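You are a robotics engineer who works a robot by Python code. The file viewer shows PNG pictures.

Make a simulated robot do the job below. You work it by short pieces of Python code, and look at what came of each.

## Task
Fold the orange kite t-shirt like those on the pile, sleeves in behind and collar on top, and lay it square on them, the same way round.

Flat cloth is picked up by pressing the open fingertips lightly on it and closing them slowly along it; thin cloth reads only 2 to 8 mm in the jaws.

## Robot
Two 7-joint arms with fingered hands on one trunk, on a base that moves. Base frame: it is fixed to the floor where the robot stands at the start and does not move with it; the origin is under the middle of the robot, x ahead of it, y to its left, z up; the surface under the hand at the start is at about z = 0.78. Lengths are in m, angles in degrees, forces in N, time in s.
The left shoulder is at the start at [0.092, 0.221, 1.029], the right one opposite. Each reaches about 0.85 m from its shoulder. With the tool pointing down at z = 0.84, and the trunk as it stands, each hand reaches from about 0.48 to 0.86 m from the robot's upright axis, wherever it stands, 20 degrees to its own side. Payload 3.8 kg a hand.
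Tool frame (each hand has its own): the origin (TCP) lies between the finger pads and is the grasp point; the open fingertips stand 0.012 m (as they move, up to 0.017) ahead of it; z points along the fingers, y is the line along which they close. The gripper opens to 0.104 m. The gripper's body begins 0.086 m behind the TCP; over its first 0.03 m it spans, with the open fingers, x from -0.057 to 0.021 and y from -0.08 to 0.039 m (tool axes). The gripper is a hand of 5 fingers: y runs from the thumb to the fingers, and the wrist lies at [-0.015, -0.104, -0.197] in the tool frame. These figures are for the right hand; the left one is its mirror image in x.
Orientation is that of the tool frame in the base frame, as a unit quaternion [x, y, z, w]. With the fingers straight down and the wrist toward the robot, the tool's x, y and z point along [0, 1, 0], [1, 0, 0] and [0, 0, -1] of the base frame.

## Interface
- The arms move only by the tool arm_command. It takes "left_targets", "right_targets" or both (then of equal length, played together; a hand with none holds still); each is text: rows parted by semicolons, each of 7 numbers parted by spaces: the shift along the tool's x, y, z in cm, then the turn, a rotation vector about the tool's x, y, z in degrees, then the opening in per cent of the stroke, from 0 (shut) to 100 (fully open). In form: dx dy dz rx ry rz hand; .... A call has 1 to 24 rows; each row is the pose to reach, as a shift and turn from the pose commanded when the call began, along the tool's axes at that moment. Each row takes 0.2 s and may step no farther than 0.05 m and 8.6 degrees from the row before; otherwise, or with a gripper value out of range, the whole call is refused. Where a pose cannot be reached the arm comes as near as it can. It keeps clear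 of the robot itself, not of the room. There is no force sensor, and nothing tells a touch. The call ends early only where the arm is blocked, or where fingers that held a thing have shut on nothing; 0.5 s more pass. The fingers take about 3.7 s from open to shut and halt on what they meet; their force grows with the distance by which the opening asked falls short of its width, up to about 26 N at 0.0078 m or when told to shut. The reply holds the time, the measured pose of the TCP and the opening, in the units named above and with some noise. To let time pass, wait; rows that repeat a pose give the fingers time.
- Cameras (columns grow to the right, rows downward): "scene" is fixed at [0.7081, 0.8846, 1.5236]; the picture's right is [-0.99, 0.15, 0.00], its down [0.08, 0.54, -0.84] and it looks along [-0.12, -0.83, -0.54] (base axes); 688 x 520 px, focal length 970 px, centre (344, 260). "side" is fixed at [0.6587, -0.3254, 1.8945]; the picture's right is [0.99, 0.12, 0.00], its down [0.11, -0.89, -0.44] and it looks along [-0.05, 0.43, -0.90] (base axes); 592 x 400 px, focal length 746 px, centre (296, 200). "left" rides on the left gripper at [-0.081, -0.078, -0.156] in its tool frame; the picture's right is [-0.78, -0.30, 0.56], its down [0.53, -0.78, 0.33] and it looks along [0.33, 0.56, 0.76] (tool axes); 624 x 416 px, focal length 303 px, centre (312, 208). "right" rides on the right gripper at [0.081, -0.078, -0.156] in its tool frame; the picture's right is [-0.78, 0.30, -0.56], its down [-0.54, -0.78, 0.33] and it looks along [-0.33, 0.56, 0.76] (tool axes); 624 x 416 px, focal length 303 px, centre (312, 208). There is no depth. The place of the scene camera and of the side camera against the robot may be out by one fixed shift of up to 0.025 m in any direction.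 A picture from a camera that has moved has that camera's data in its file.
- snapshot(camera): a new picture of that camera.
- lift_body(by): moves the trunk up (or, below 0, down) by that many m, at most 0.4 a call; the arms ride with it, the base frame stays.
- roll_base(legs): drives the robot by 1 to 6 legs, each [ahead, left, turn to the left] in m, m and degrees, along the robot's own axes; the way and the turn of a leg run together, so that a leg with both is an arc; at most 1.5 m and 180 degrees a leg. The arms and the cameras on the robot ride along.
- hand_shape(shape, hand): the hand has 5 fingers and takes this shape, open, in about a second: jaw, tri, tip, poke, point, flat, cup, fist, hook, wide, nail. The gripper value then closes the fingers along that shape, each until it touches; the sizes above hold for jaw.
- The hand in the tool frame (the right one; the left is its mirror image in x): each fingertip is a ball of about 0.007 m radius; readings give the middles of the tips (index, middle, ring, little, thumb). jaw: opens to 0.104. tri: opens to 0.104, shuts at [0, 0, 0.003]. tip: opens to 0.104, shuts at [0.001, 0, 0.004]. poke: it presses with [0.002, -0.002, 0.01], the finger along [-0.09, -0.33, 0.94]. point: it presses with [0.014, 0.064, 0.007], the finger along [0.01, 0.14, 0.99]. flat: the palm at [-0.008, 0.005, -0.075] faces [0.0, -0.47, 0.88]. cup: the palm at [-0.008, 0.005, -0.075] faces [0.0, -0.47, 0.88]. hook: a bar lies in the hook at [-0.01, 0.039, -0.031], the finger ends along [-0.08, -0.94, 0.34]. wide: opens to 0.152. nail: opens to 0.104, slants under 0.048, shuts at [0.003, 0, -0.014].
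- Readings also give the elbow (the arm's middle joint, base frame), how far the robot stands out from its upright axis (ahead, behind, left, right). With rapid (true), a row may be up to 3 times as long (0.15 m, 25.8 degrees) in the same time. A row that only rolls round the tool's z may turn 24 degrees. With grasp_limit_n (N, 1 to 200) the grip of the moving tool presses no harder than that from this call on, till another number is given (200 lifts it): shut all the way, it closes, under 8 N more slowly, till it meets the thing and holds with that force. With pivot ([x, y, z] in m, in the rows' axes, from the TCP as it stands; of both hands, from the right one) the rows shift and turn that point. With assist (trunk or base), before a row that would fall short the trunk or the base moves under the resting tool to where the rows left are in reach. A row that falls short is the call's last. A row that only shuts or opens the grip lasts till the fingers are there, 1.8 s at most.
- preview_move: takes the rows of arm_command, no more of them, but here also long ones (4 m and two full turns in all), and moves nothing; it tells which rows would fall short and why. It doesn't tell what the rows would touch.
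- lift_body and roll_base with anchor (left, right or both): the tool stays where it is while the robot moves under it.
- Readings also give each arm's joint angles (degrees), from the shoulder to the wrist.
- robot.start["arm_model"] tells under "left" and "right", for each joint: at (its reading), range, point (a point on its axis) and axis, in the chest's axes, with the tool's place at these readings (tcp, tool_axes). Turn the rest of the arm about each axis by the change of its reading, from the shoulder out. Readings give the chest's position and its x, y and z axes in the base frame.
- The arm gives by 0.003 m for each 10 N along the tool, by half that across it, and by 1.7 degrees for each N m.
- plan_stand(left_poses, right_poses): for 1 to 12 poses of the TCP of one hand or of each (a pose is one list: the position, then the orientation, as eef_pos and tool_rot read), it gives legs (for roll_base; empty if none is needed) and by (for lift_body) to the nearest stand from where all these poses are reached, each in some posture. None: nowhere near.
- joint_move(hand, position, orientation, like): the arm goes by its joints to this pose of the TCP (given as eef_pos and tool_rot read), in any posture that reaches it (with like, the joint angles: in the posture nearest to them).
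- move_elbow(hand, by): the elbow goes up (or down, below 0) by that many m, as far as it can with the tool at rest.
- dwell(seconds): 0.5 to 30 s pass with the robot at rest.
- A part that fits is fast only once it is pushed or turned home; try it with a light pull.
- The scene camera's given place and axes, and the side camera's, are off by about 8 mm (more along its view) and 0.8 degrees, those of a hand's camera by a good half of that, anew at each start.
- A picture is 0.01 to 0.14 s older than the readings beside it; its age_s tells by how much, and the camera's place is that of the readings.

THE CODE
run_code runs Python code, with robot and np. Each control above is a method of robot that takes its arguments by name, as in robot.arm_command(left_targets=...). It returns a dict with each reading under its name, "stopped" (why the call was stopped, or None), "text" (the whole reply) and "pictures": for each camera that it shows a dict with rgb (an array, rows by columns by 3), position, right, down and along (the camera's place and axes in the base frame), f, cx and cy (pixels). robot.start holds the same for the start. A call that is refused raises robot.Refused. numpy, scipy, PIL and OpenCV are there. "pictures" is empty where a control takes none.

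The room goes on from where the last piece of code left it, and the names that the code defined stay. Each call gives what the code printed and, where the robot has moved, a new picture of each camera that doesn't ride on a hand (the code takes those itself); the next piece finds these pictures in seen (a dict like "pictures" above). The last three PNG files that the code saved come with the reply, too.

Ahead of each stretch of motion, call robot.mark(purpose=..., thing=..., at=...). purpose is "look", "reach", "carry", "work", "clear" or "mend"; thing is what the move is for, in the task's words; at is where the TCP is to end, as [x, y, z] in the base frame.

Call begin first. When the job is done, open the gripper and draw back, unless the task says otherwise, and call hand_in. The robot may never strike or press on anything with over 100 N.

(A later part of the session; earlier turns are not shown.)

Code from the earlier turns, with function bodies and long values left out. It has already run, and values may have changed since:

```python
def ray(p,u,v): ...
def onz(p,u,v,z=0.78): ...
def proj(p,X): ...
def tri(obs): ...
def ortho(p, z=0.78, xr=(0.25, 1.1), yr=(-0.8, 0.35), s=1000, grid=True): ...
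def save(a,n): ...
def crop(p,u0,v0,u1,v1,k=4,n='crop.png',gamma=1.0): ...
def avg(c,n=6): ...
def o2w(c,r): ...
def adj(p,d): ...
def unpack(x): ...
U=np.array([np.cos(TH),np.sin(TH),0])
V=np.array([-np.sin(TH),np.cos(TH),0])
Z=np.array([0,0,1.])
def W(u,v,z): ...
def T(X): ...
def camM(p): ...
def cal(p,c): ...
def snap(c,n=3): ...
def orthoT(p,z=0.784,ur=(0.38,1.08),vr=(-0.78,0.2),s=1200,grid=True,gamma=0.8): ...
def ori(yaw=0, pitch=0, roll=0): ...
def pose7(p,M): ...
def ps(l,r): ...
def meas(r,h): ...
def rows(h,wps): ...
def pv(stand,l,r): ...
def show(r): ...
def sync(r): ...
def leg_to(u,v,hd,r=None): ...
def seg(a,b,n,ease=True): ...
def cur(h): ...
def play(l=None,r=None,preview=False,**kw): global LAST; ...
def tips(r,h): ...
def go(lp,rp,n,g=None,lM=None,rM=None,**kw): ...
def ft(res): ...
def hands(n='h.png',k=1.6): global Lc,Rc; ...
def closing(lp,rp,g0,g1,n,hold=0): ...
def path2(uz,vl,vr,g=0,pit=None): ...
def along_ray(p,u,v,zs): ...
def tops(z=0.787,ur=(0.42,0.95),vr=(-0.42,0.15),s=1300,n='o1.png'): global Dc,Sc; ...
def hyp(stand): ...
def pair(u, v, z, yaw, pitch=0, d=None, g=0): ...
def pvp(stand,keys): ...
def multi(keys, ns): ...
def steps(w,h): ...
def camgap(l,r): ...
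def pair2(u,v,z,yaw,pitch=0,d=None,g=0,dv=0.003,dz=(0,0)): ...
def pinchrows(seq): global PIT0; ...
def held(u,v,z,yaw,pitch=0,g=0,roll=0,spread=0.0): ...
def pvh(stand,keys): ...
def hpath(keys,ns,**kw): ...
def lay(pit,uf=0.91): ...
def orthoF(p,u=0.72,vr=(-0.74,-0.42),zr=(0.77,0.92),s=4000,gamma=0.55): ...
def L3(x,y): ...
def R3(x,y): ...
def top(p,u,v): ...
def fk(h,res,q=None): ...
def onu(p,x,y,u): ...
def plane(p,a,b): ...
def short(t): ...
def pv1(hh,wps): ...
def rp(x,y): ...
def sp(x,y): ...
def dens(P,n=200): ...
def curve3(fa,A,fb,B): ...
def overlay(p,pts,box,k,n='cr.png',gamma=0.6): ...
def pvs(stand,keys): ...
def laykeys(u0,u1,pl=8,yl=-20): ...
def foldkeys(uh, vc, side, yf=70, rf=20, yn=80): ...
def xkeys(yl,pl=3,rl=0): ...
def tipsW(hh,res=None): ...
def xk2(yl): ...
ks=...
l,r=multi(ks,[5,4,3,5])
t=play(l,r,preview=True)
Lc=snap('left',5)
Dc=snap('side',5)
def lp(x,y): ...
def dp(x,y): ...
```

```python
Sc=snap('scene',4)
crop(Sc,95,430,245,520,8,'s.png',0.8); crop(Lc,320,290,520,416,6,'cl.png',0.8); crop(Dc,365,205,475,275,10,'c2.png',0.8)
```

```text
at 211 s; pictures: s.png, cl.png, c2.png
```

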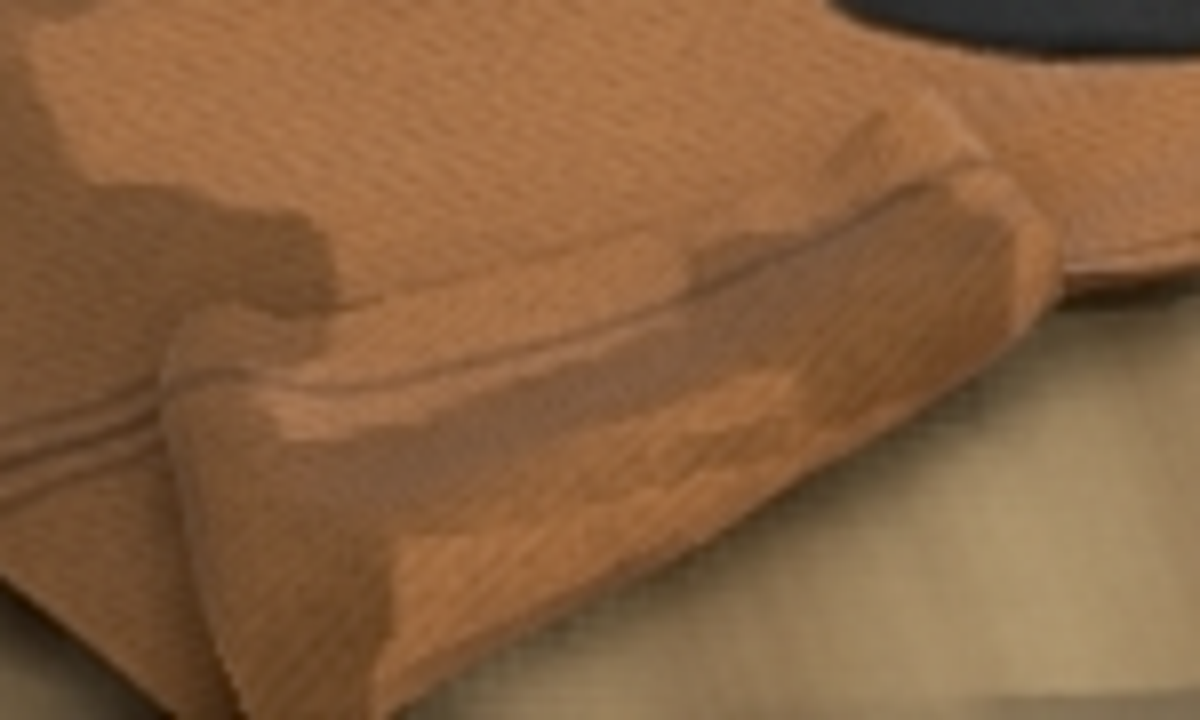

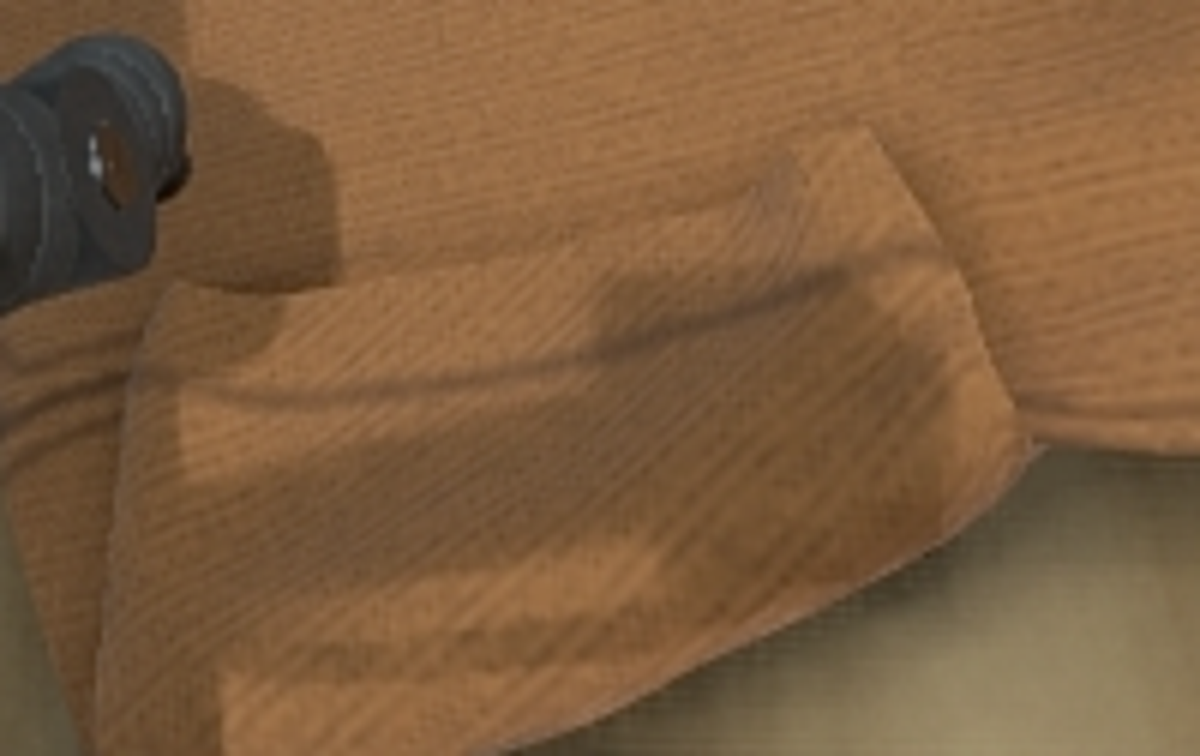

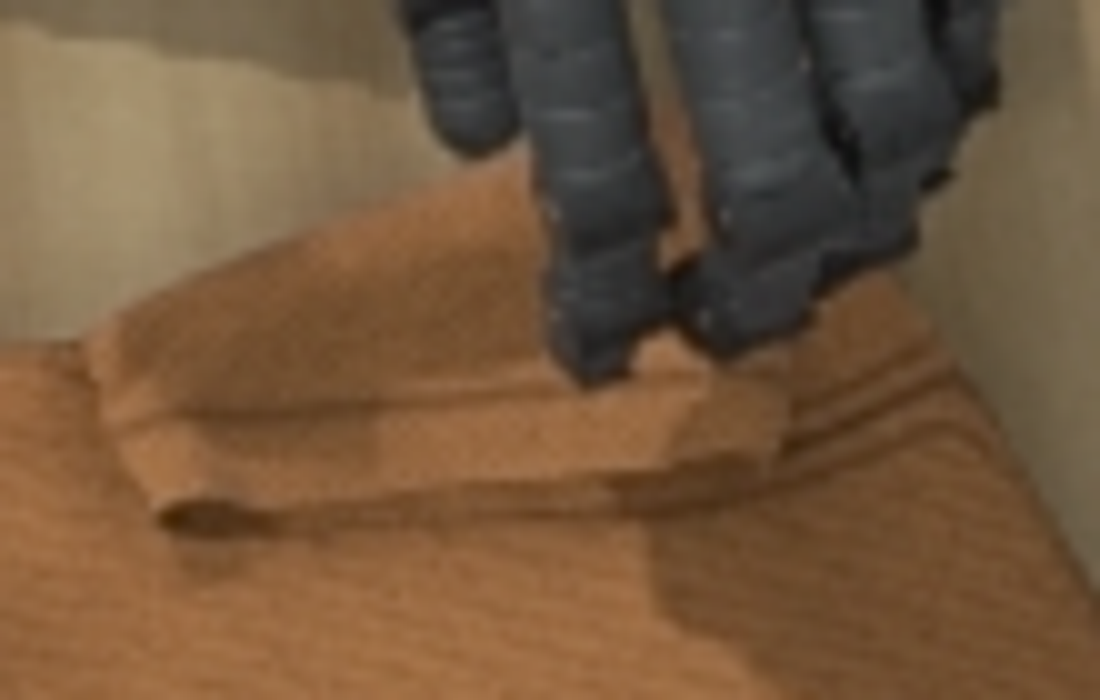

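```python
def lp(x,y): return (Lc,320+(x+.5)/6-.5,290+(y+.5)/6-.5)
def dp(x,y): return (Dc,365+(x+.5)/10-.5,205+(y+.5)/10-.5)
def sp(x,y): return (Sc,95+(x+.5)/8-.5,430+(y+.5)/8-.5)
for n,a,b,c_ in [('tip',(205,308),(178,283),(768,455)),('lower corner',(930,92),(865,128),(160,515)),('stitch low',(985,160),(945,250),(110,428)),('armpit',(1062,272),(1020,410),(85,345))]:
    for ob,nm in (([sp(*a),dp(*c_)],'SD'),([lp(*b),dp(*c_)],'LD'),([sp(*a),lp(*b)],'SL')):
        X,e=tri(ob); print(n,nm,np.round(T(X),4),np.round(np.abs(e).max(),1))
print('stitch line'); curve3(sp,[(170,385),(215,372),(260,378),(320,388),(420,378),(560,338),(700,290)],dp,[(800,385),(770,378),(700,378),(620,385),(500,392),(380,400),(250,415),(150,415)])
print('shoulder seam'); curve3(sp,[(5,450),(80,425),(150,400)],dp,[(965,355),(900,385),(840,415),(785,440)])
```

```text
tip SD [ 0.8301 -0.0431  0.7958] 1.1
tip LD [ 0.8317 -0.0394  0.7808] 3.6
tip SL [ 0.8266 -0.0412  0.7897] 6.1
lower corner SD [ 0.7343 -0.0459  0.7977] 0.1
lower corner LD [ 0.7329 -0.0417  0.7854] 4.7
lower corner SL [ 0.7312 -0.0411  0.7958] 8.2
stitch low SD [ 0.7297 -0.0308  0.7976] 1.3
stitch low LD [ 0.7272 -0.0263  0.7857] 4.9
stitch low SL [ 0.7268 -0.0269  0.7951] 10.4
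armpit SD [ 0.7266 -0.0138  0.7922] 0.5
armpit LD [ 0.7249 -0.0106  0.7828] 6.3
armpit SL [ 0.723  -0.0105  0.791 ] 8.0
stitch line
(170, 385) [ 0.8357 -0.0311  0.7958] 0.1 scene [-240. 1034.]
(215, 372) [ 0.8299 -0.0304  0.7966] 0.2 scene [-199. 1023.]
(260, 378) [ 0.8249 -0.0292  0.7949] 0.1 scene [-161. 1028.]
(320, 388) [ 0.8179 -0.0278  0.7918] 0.2 scene [-108. 1037.]
(420, 378) [ 0.8059 -0.027   0.79  ] 0.1 scene [ -21. 1028.]
(560, 338) [ 0.7881 -0.0269  0.7906] 0.3 scene [100. 993.]
(700, 290) [ 0.7697 -0.0273  0.792 ] 0.0 scene [224. 951.]
shoulder seam
(5, 450) [ 0.8564 -0.0312  0.792 ] 0.1 scene [-384. 1091.]
(80, 425) [ 0.8469 -0.0344  0.7898] 0.0 scene [-318. 1069.]
(150, 400) [ 0.8379 -0.0373  0.7881] 0.1 scene [-257. 1047.]
at 211 s; pictures: none, as the robot has not moved
```

```python
PL=W(0.821,-0.028,0.797); ML=ori(-5,2,0)
Rw=lambda *a:(W(*a),ori(85,3,0),34)
ks=[((W(0.77,-0.15,0.86),ori(-85,8,0),18),Rw(0.515,-0.165,0.878)),
    ((W(0.762,-0.185,0.812),ori(-95,4,0),14),Rw(0.512,-0.16,0.876)),
    ((W(0.772,-0.155,0.804),ori(-95,4,0),14),Rw(0.51,-0.15,0.874)),
    ((W(0.795,-0.085,0.803),ori(-95,4,0),14),Rw(0.505,-0.12,0.87)),
    ((W(0.805,-0.06,0.835),ori(-80,4,0),20),Rw(0.50,-0.10,0.865))]
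l,r=multi(ks,[5,4,3,6,3]); print(camgap(l,r)); t=play(l,r,preview=True)
if 'every row' in t:
    robot.mark(purpose='work',thing='orange kite t-shirt (smooth the right sleeve)',at=[float(x) for x in ks[-2][0][0]])
    res=play(l,r); hands(); Dc=snap('side'); crop(Dc,350,200,530,400,6,'c2.png',0.7)
```

```text
0.3082205939983129
every row is in reach
t 215.7 stop None | base [0.148, -0.1806, 12.0]
 left T[ 0.8055 -0.0603  0.8351] cmdz 0.8350 open 0.0199
 right T[ 0.5005 -0.1004  0.8646] cmdz 0.8650 open 0.0350
at 216 s; pictures: scene, side, h.png, c2.png
```

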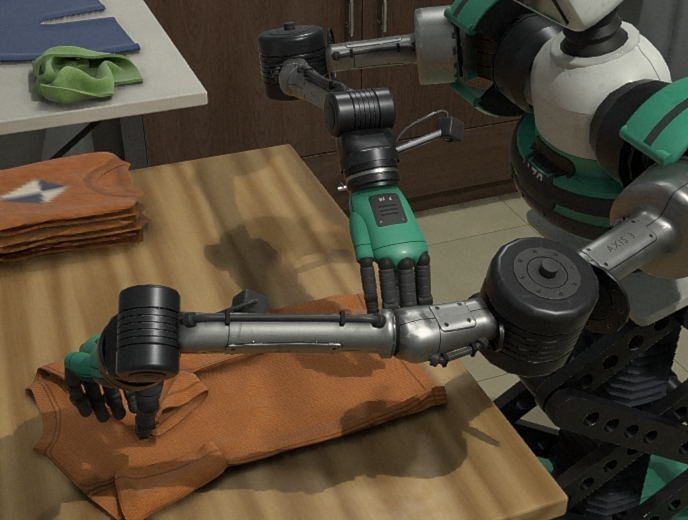

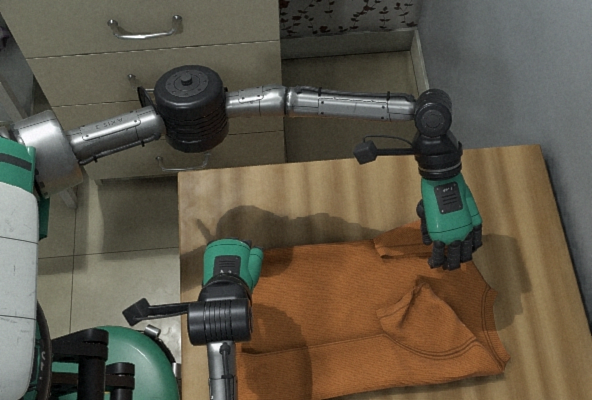

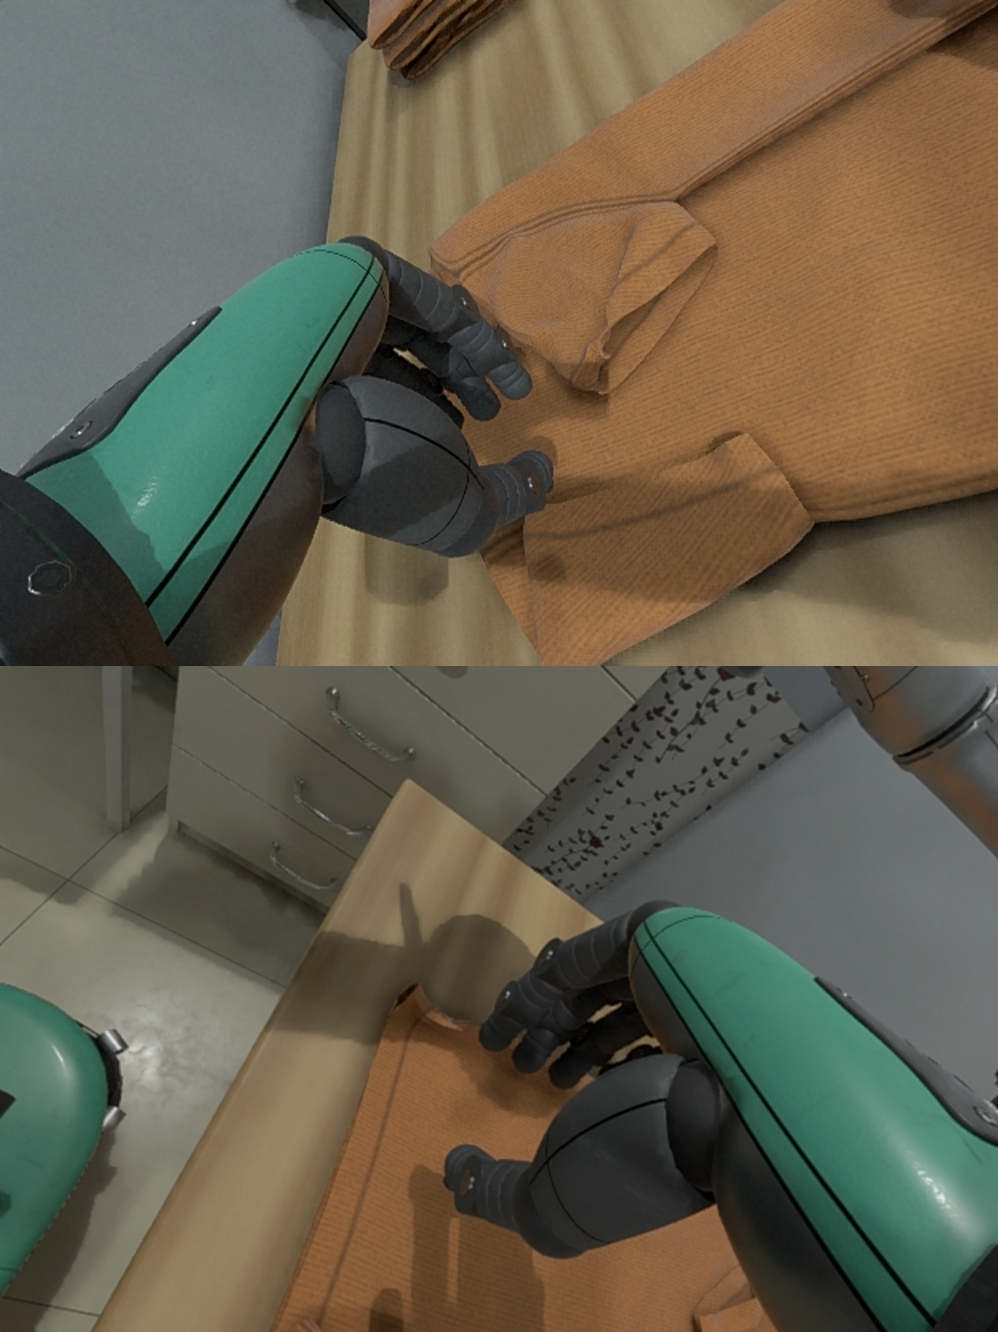

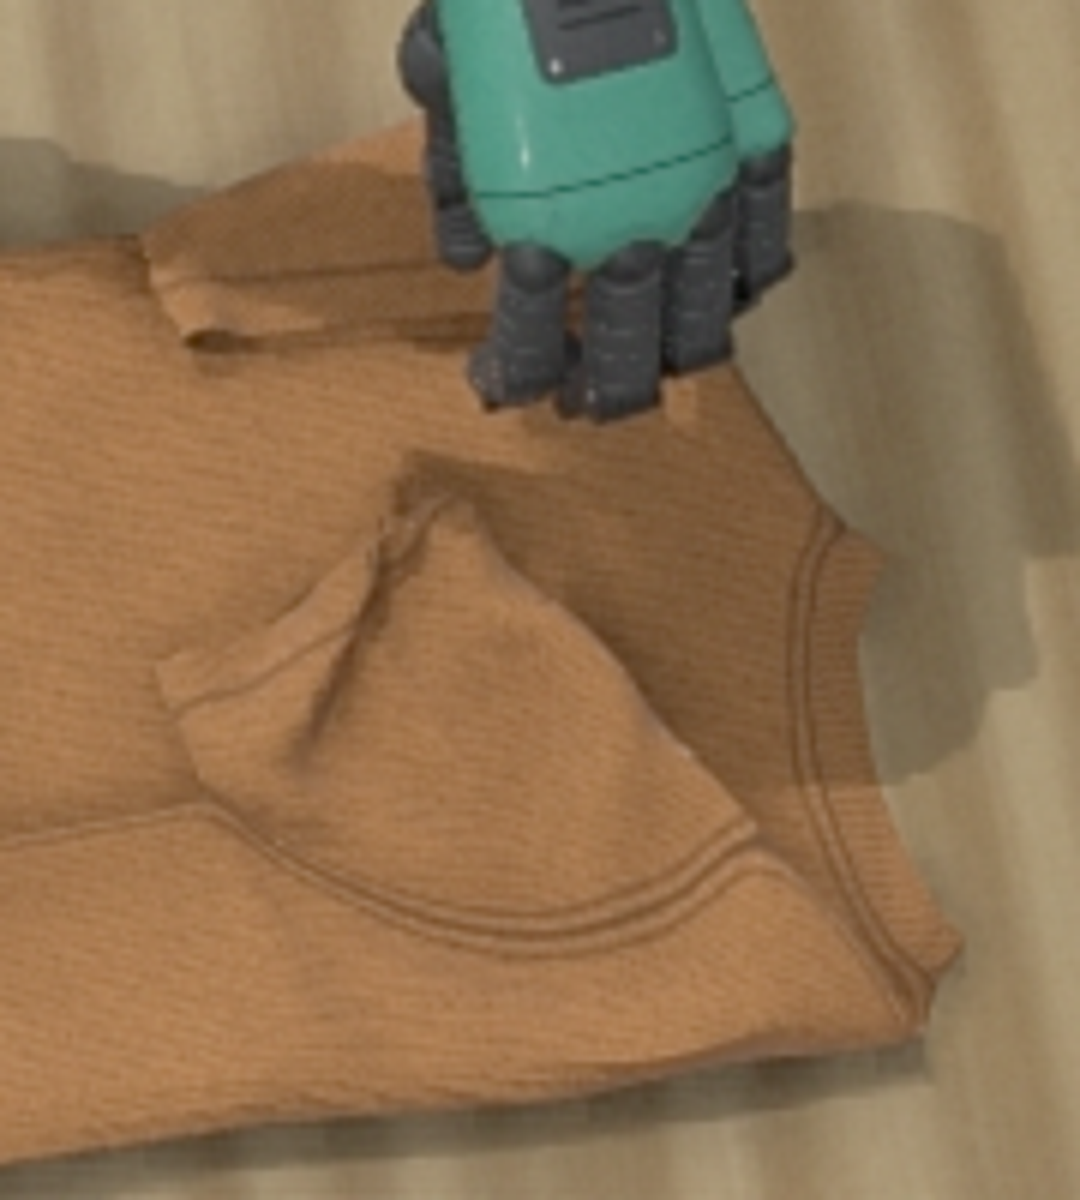

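```python
Sc=snap('scene',4); Rc=snap('right',4)
crop(Sc,370,370,460,430,12,'s.png',0.7); crop(Rc,220,175,320,255,11,'cr.png',0.6)
```

```text
at 216 s; pictures: s.png, cr.png
```

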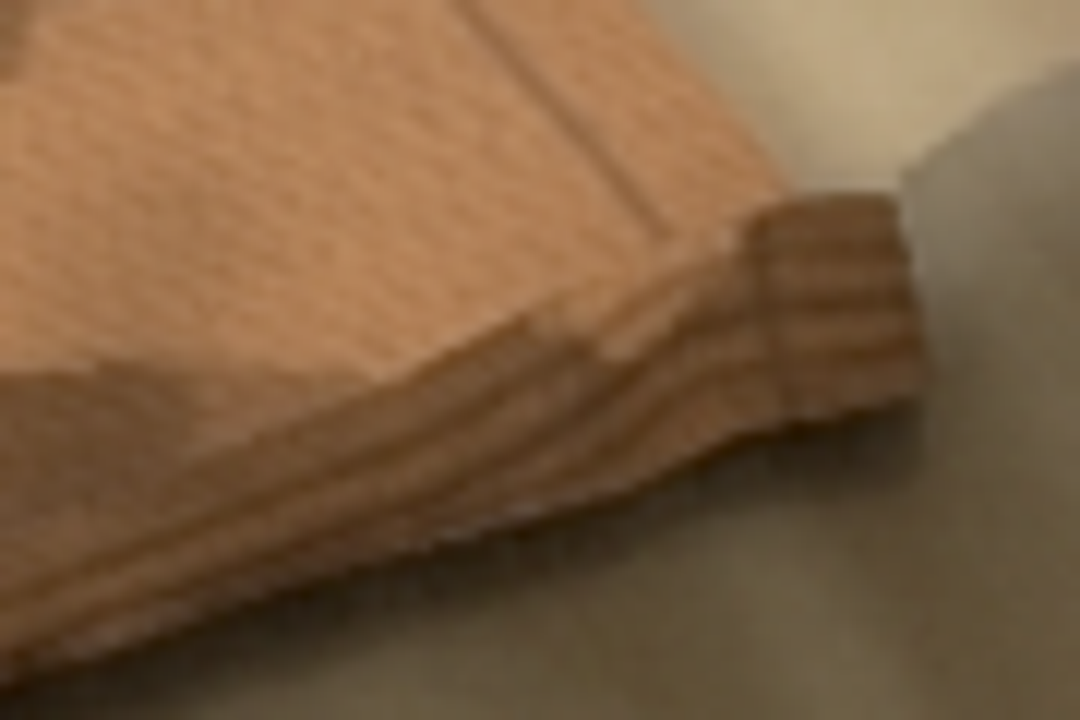

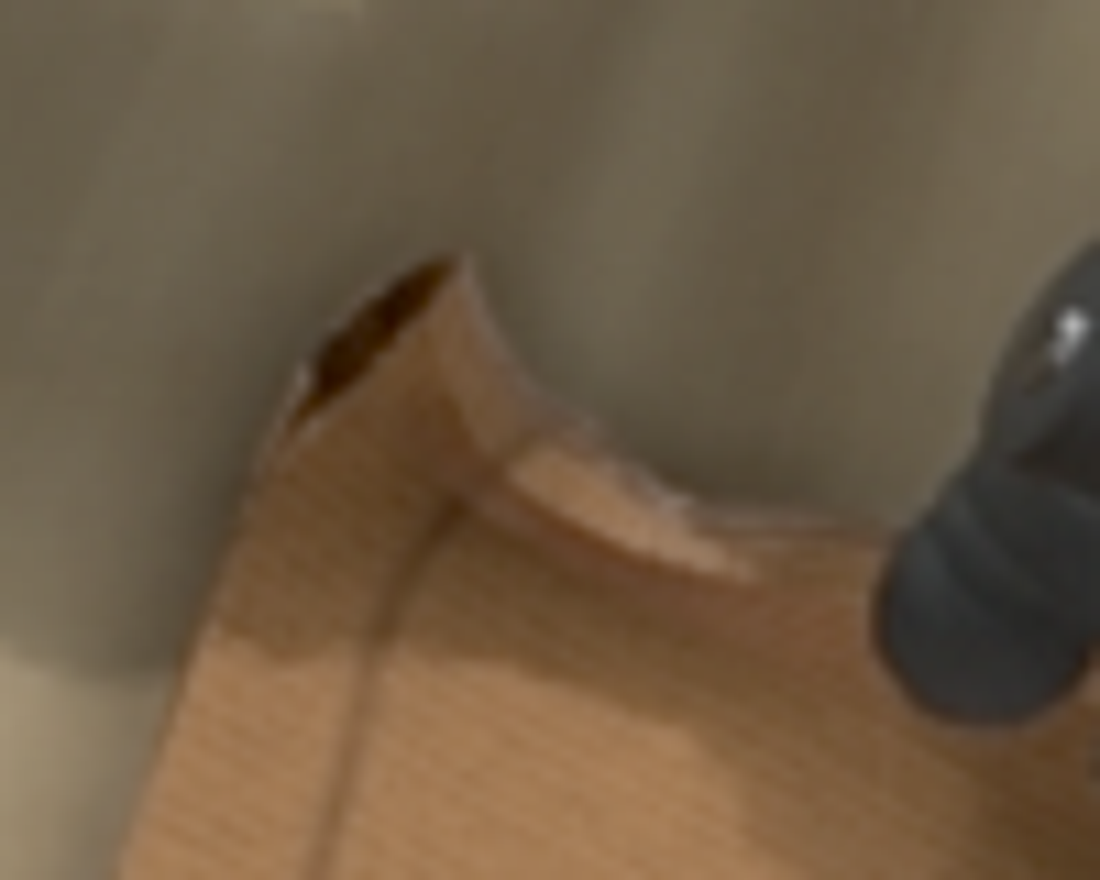

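```python
def rp(x,y): return (Rc,220+(x+.5)/11-.5,175+(y+.5)/11-.5)
def sp(x,y): return (Sc,370+(x+.5)/12-.5,370+(y+.5)/12-.5)
for n,a,b in [('corner top',(895,197),(440,310)),('corner top2',(915,280),(465,258)),('stitch top',(755,215),(505,465)),('ridge',(560,290),(740,575))]:
    X,e=tri([sp(*a),rp(*b)]); print(n,np.round(T(X),4),e)
PR=W(0.497,-0.026,0.795); MR=ori(88,2,0); PL=W(0.821,-0.029,0.797); ML=ori(-8,2,0)
ks=[((W(0.815,-0.04,0.84),ori(-45,3,0),30),(W(0.498,-0.05,0.85),ori(87,2,0),32)),
    ((PL+0.025*Z,ML,34),(PR+0.028*Z,MR,30))]
l,r=multi(ks,[5,6]); print(camgap(l,r)); t=play(l,r,preview=True)
if 'every row' in t:
    robot.mark(purpose='reach',thing='orange kite t-shirt (left sleeve and left hem corner)',at=[float(x) for x in PL])
    res=play(l,r); Lc=snap('left'); Rc=snap('right')
    overlay(Lc,[(PL+ML@np.array(t_),(0,255,0),0.007) for t_ in res['left_fingertips']]+[(X,(0,255,255),0.007) for X in tipsW('left')],(250,170,470,380),5,'cl.png')
    overlay(Rc,[(PR+MR@np.array(t_),(0,255,0),0.007) for t_ in res['right_fingertips']]+[(X,(0,255,255),0.007) for X in tipsW('right')],(170,170,390,380),5,'cr.png')
```

```text
corner top [ 0.4724 -0.0352  0.801 ] [array([-1.7, -0.1]), array([-1.3, -1.7])]
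corner top2 [ 0.4739 -0.0275  0.7976] [array([-1.6, -0. ]), array([-1.2, -1.6])]
stitch top [ 0.483  -0.0422  0.7967] [array([-1.6, -0.1]), array([-1.2, -1.6])]
ridge [ 0.5046 -0.0402  0.7962] [array([-2.1, -0.3]), array([-1.6, -2.1])]
0.29593453970908845
every row is in reach
t 218.3 stop None | base [0.1481, -0.1806, 12.0]
 left T[ 0.8217 -0.029   0.8227] cmdz 0.8220 open 0.0350
 right T[ 0.4973 -0.0262  0.8234] cmdz 0.8230 open 0.0308
at 218 s; pictures: scene, side, cl.png, cr.png
```

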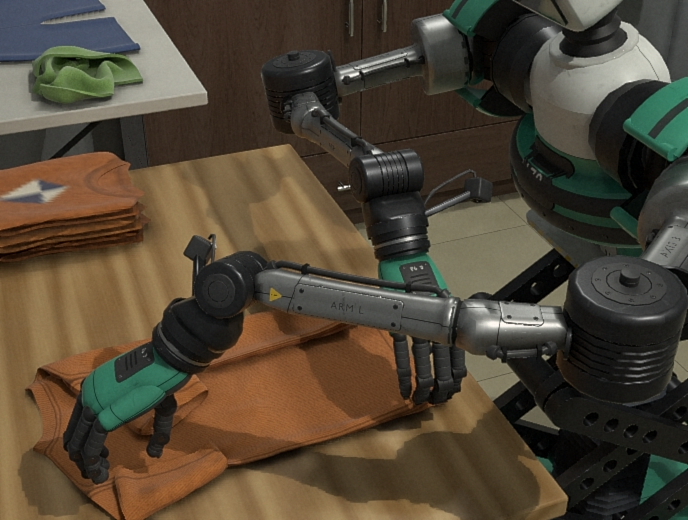

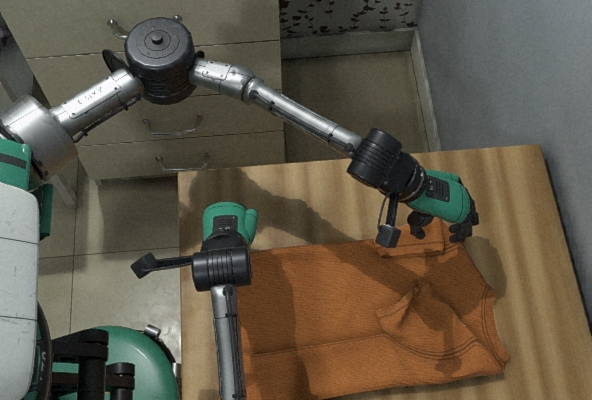

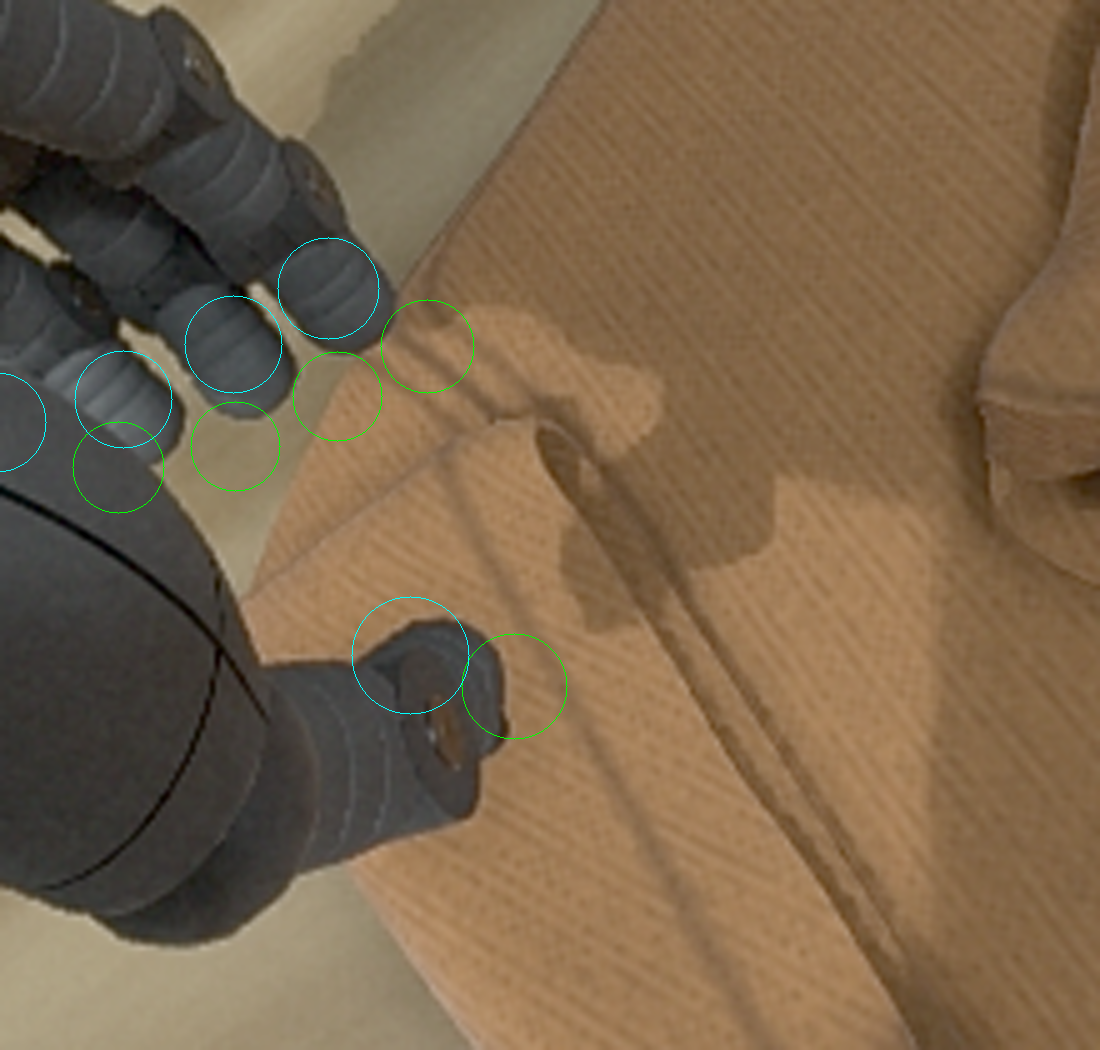

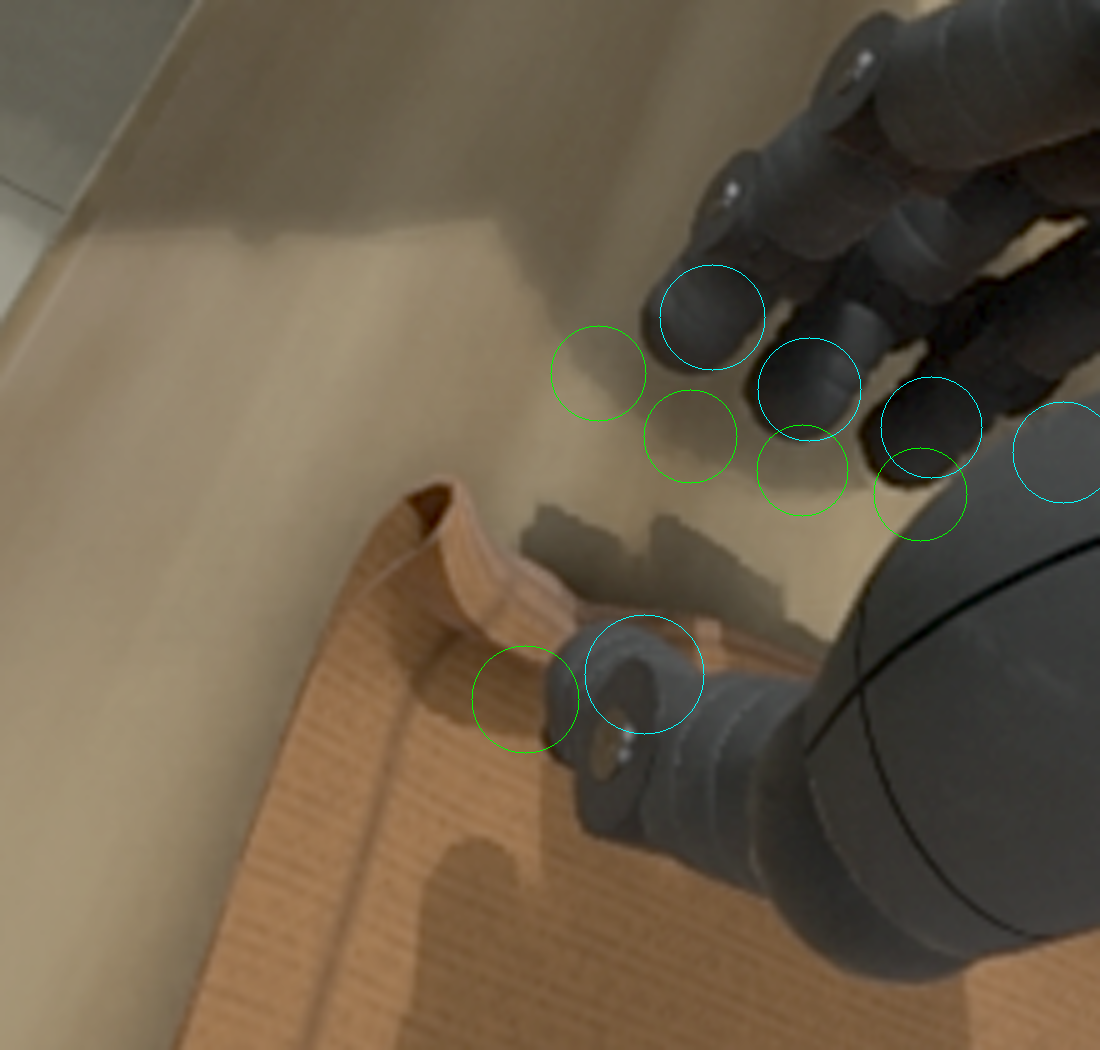

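```python
PR=W(0.497,-0.034,0.7945); PL=W(0.823,-0.028,0.7965)
ks=[((PL,ML,34),(PR,MR,30)),
    ((PL+0.007*U,ML,17),(PR-0.002*V,MR,15)),
    ((PL+0.011*U+0.001*Z,ML,0),(PR-0.003*V+0.0005*Z,MR,0))]
l,r=multi(ks,[4,6,6]); l+=[l[-1]]*2; r+=[r[-1]]*2
l+=seg(l[-1],(W(0.832,-0.036,0.822),ML,0),4); r+=seg(r[-1],(W(0.497,-0.045,0.812),MR,0),4)
res=play(l,r); ft(res); hands(); Sc=snap('scene'); crop(Sc,30,380,240,520,6,'s.png',0.7)
```

```text
t 225.2 stop None | base [0.1481, -0.1806, 12.0]
 left T[ 0.8323 -0.0359  0.8218] cmdz 0.8220 open 0.0000
 right T[ 0.4972 -0.0451  0.8115] cmdz 0.8120 open 0.0038
left [[-0.0057, 0.0031, 0.0036], [0.0106, 0.0029, 0.0036], [0.0284, 0.0023, 0.0003], [0.0414, 0.0048, -0.0121], [0.0022, -0.005, 0.0022]] tipz [0.8183 0.8183 0.8215 0.834  0.8194]
right [[0.0033, 0.0097, 0.0029], [-0.0111, 0.0091, 0.0024], [-0.0279, 0.0048, 0.0014], [-0.0411, 0.0072, -0.0119], [-0.0015, -0.002, 0.0013]] tipz [0.8089 0.8094 0.8103 0.8237 0.8101]
at 226 s; pictures: scene, side, h.png, s.png
```

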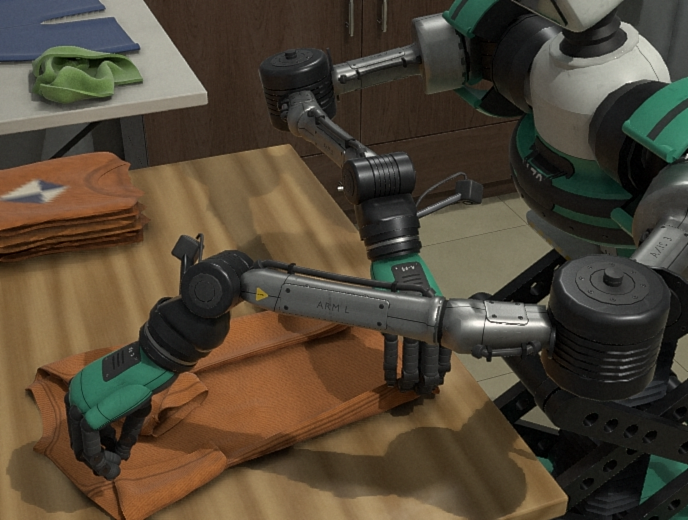

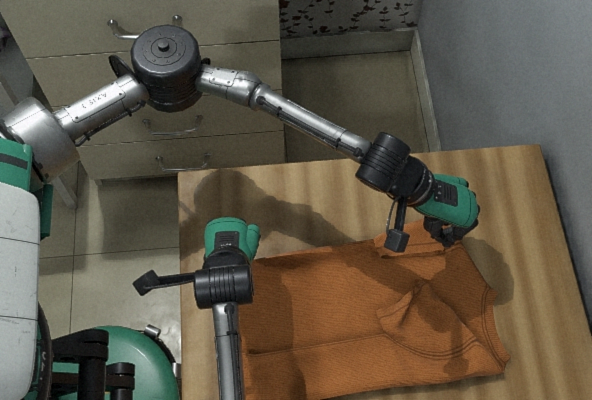

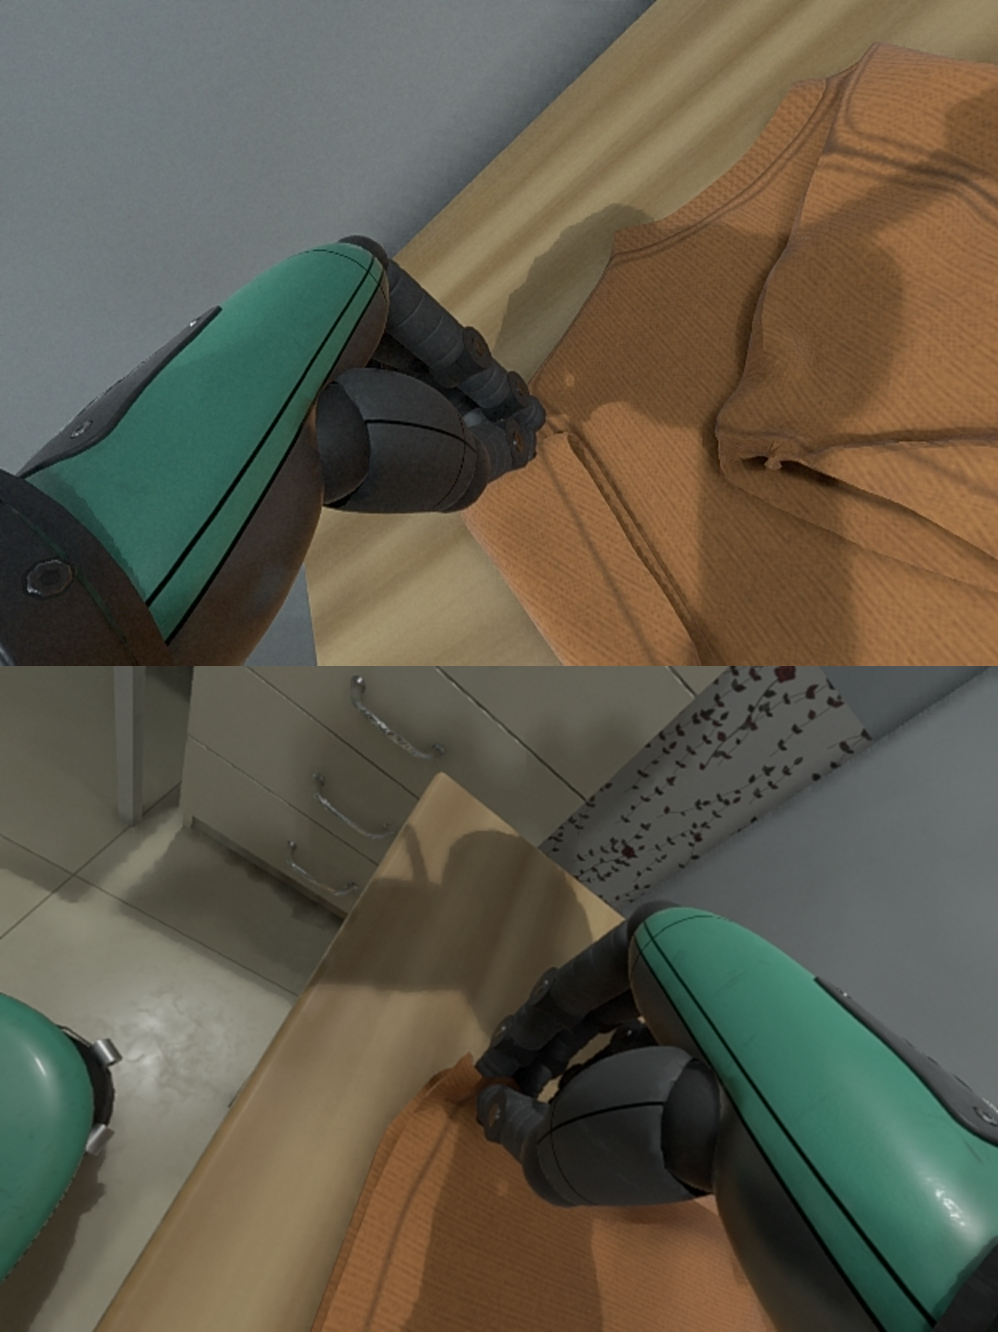

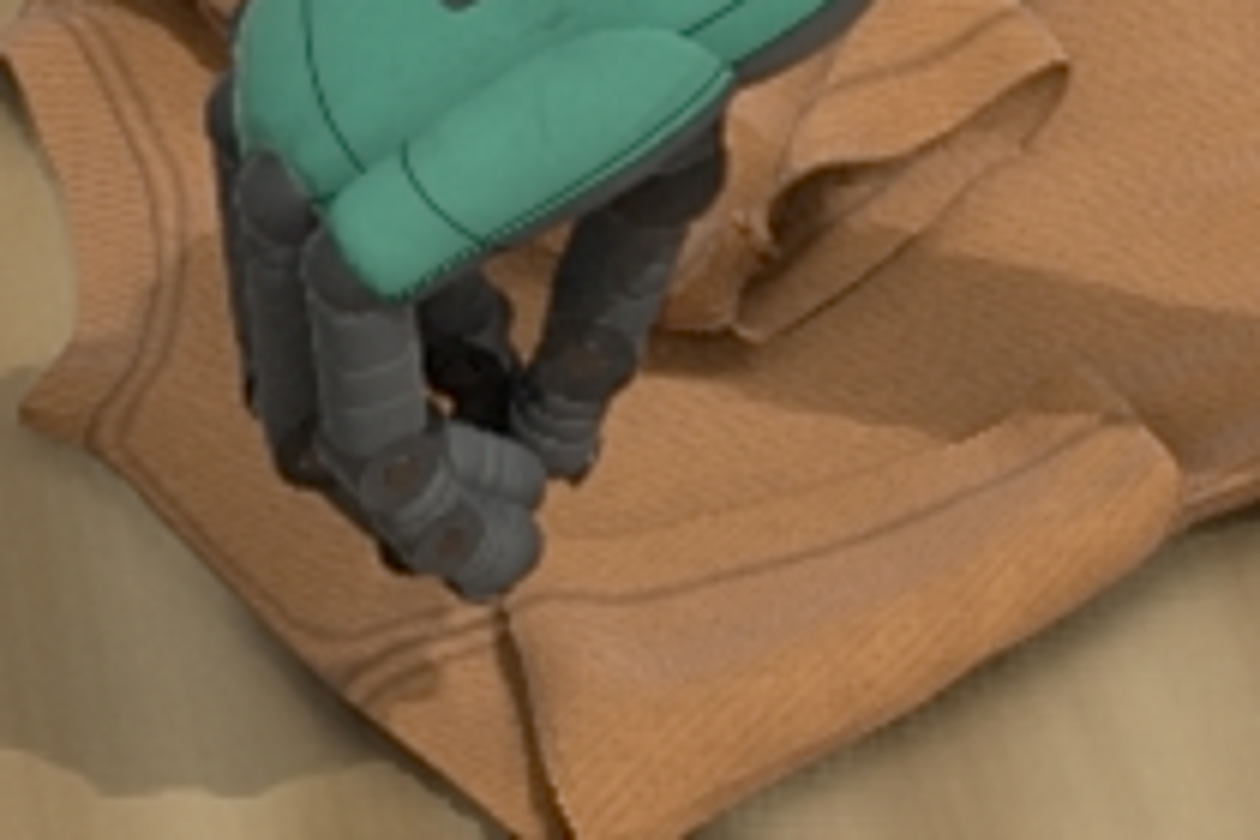

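```python
robot.mark(purpose='mend',thing='orange kite t-shirt (left sleeve, missed pinch)',at=[float(x) for x in W(0.833,-0.027,0.793)])
ML=ori(-8,0.5,0); PL=W(0.822,-0.027,0.7928); rc=cur('right')
ks=[((PL+0.02*Z,ML,38),rc),((PL,ML,38),rc)]
l,_=multi(ks,[7,3]); res=play(l,None); ft(res)
Lc=snap('left'); crop(Lc,250,170,470,380,5,'cl.png',0.7)
```

```text
t 228.6 stop None | base [0.1481, -0.1806, 12.0]
 left T[ 0.8226 -0.0266  0.7926] cmdz 0.7928 open 0.0392
 right T[ 0.4972 -0.0449  0.8115] cmdz 0.8120 open 0.0038
left [[-0.0062, 0.0268, 0.0047], [0.0104, 0.0271, 0.0037], [0.0279, 0.0269, 0.0004], [0.0432, 0.0301, -0.0122], [-0.0002, -0.0276, 0.003]] tipz [0.7881 0.7892 0.7926 0.8053 0.7893]
right [[0.0033, 0.0097, 0.0029], [-0.0111, 0.0091, 0.0024], [-0.0279, 0.0048, 0.0014], [-0.0411, 0.0072, -0.0119], [-0.0015, -0.002, 0.0013]] tipz [0.8089 0.8094 0.8103 0.8237 0.8101]
at 229 s; pictures: scene, side, cl.png
```

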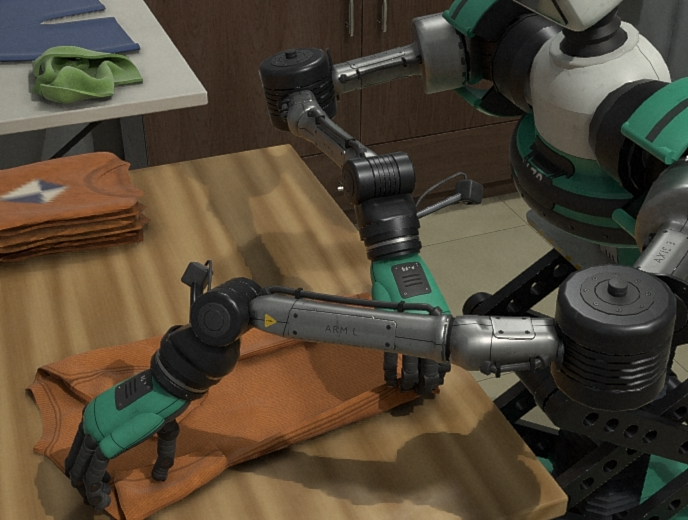

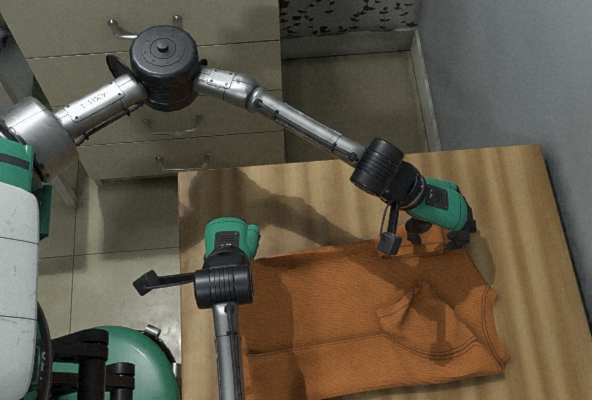

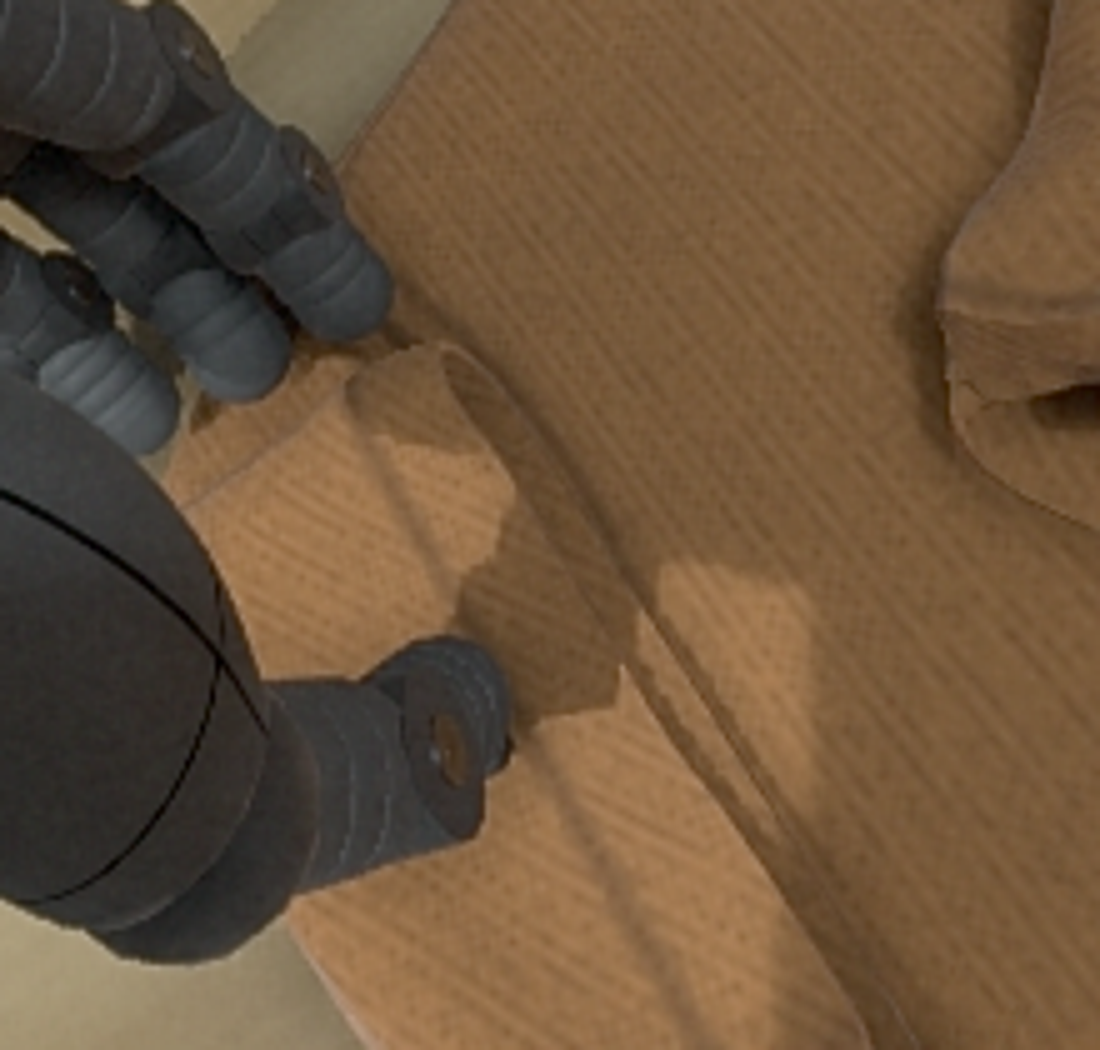

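```python
PL=W(0.822,-0.027,0.7917)
ks=[((PL+0.001*U,ML,35),rc),((PL+0.006*U,ML,17),rc),((PL+0.009*U+0.0005*Z,ori(-8,2,0),0),rc)]
l,_=multi(ks,[2,6,6]); l+=[l[-1]]*2
l+=seg(l[-1],(W(0.828,-0.036,0.818),ori(-8,2,0),0),4)
res=play(l,None); ft(res); Lc=snap('left'); crop(Lc,250,170,470,380,5,'cl.png',0.7); Sc=snap('scene'); crop(Sc,30,380,240,520,6,'s.png',0.7)
```

```text
t 233.6 stop None | base [0.1481, -0.1806, 12.0]
 left T[ 0.8285 -0.0355  0.8179] cmdz 0.8180 open 0.0032
 right T[ 0.4973 -0.045   0.8114] cmdz 0.8120 open 0.0038
left [[-0.0057, 0.0113, 0.0037], [0.011, 0.008, 0.0037], [0.0271, 0.0024, -0.0007], [0.0434, 0.0049, -0.012], [0.0007, 0.0009, -0.001]] tipz [0.8146 0.8145 0.8188 0.8302 0.8189]
right [[0.0033, 0.0097, 0.0029], [-0.0111, 0.0091, 0.0024], [-0.0279, 0.0048, 0.0014], [-0.0411, 0.0072, -0.0119], [-0.0015, -0.002, 0.0013]] tipz [0.8088 0.8093 0.8102 0.8236 0.81  ]
at 234 s; pictures: scene, side, cl.png, s.png
```

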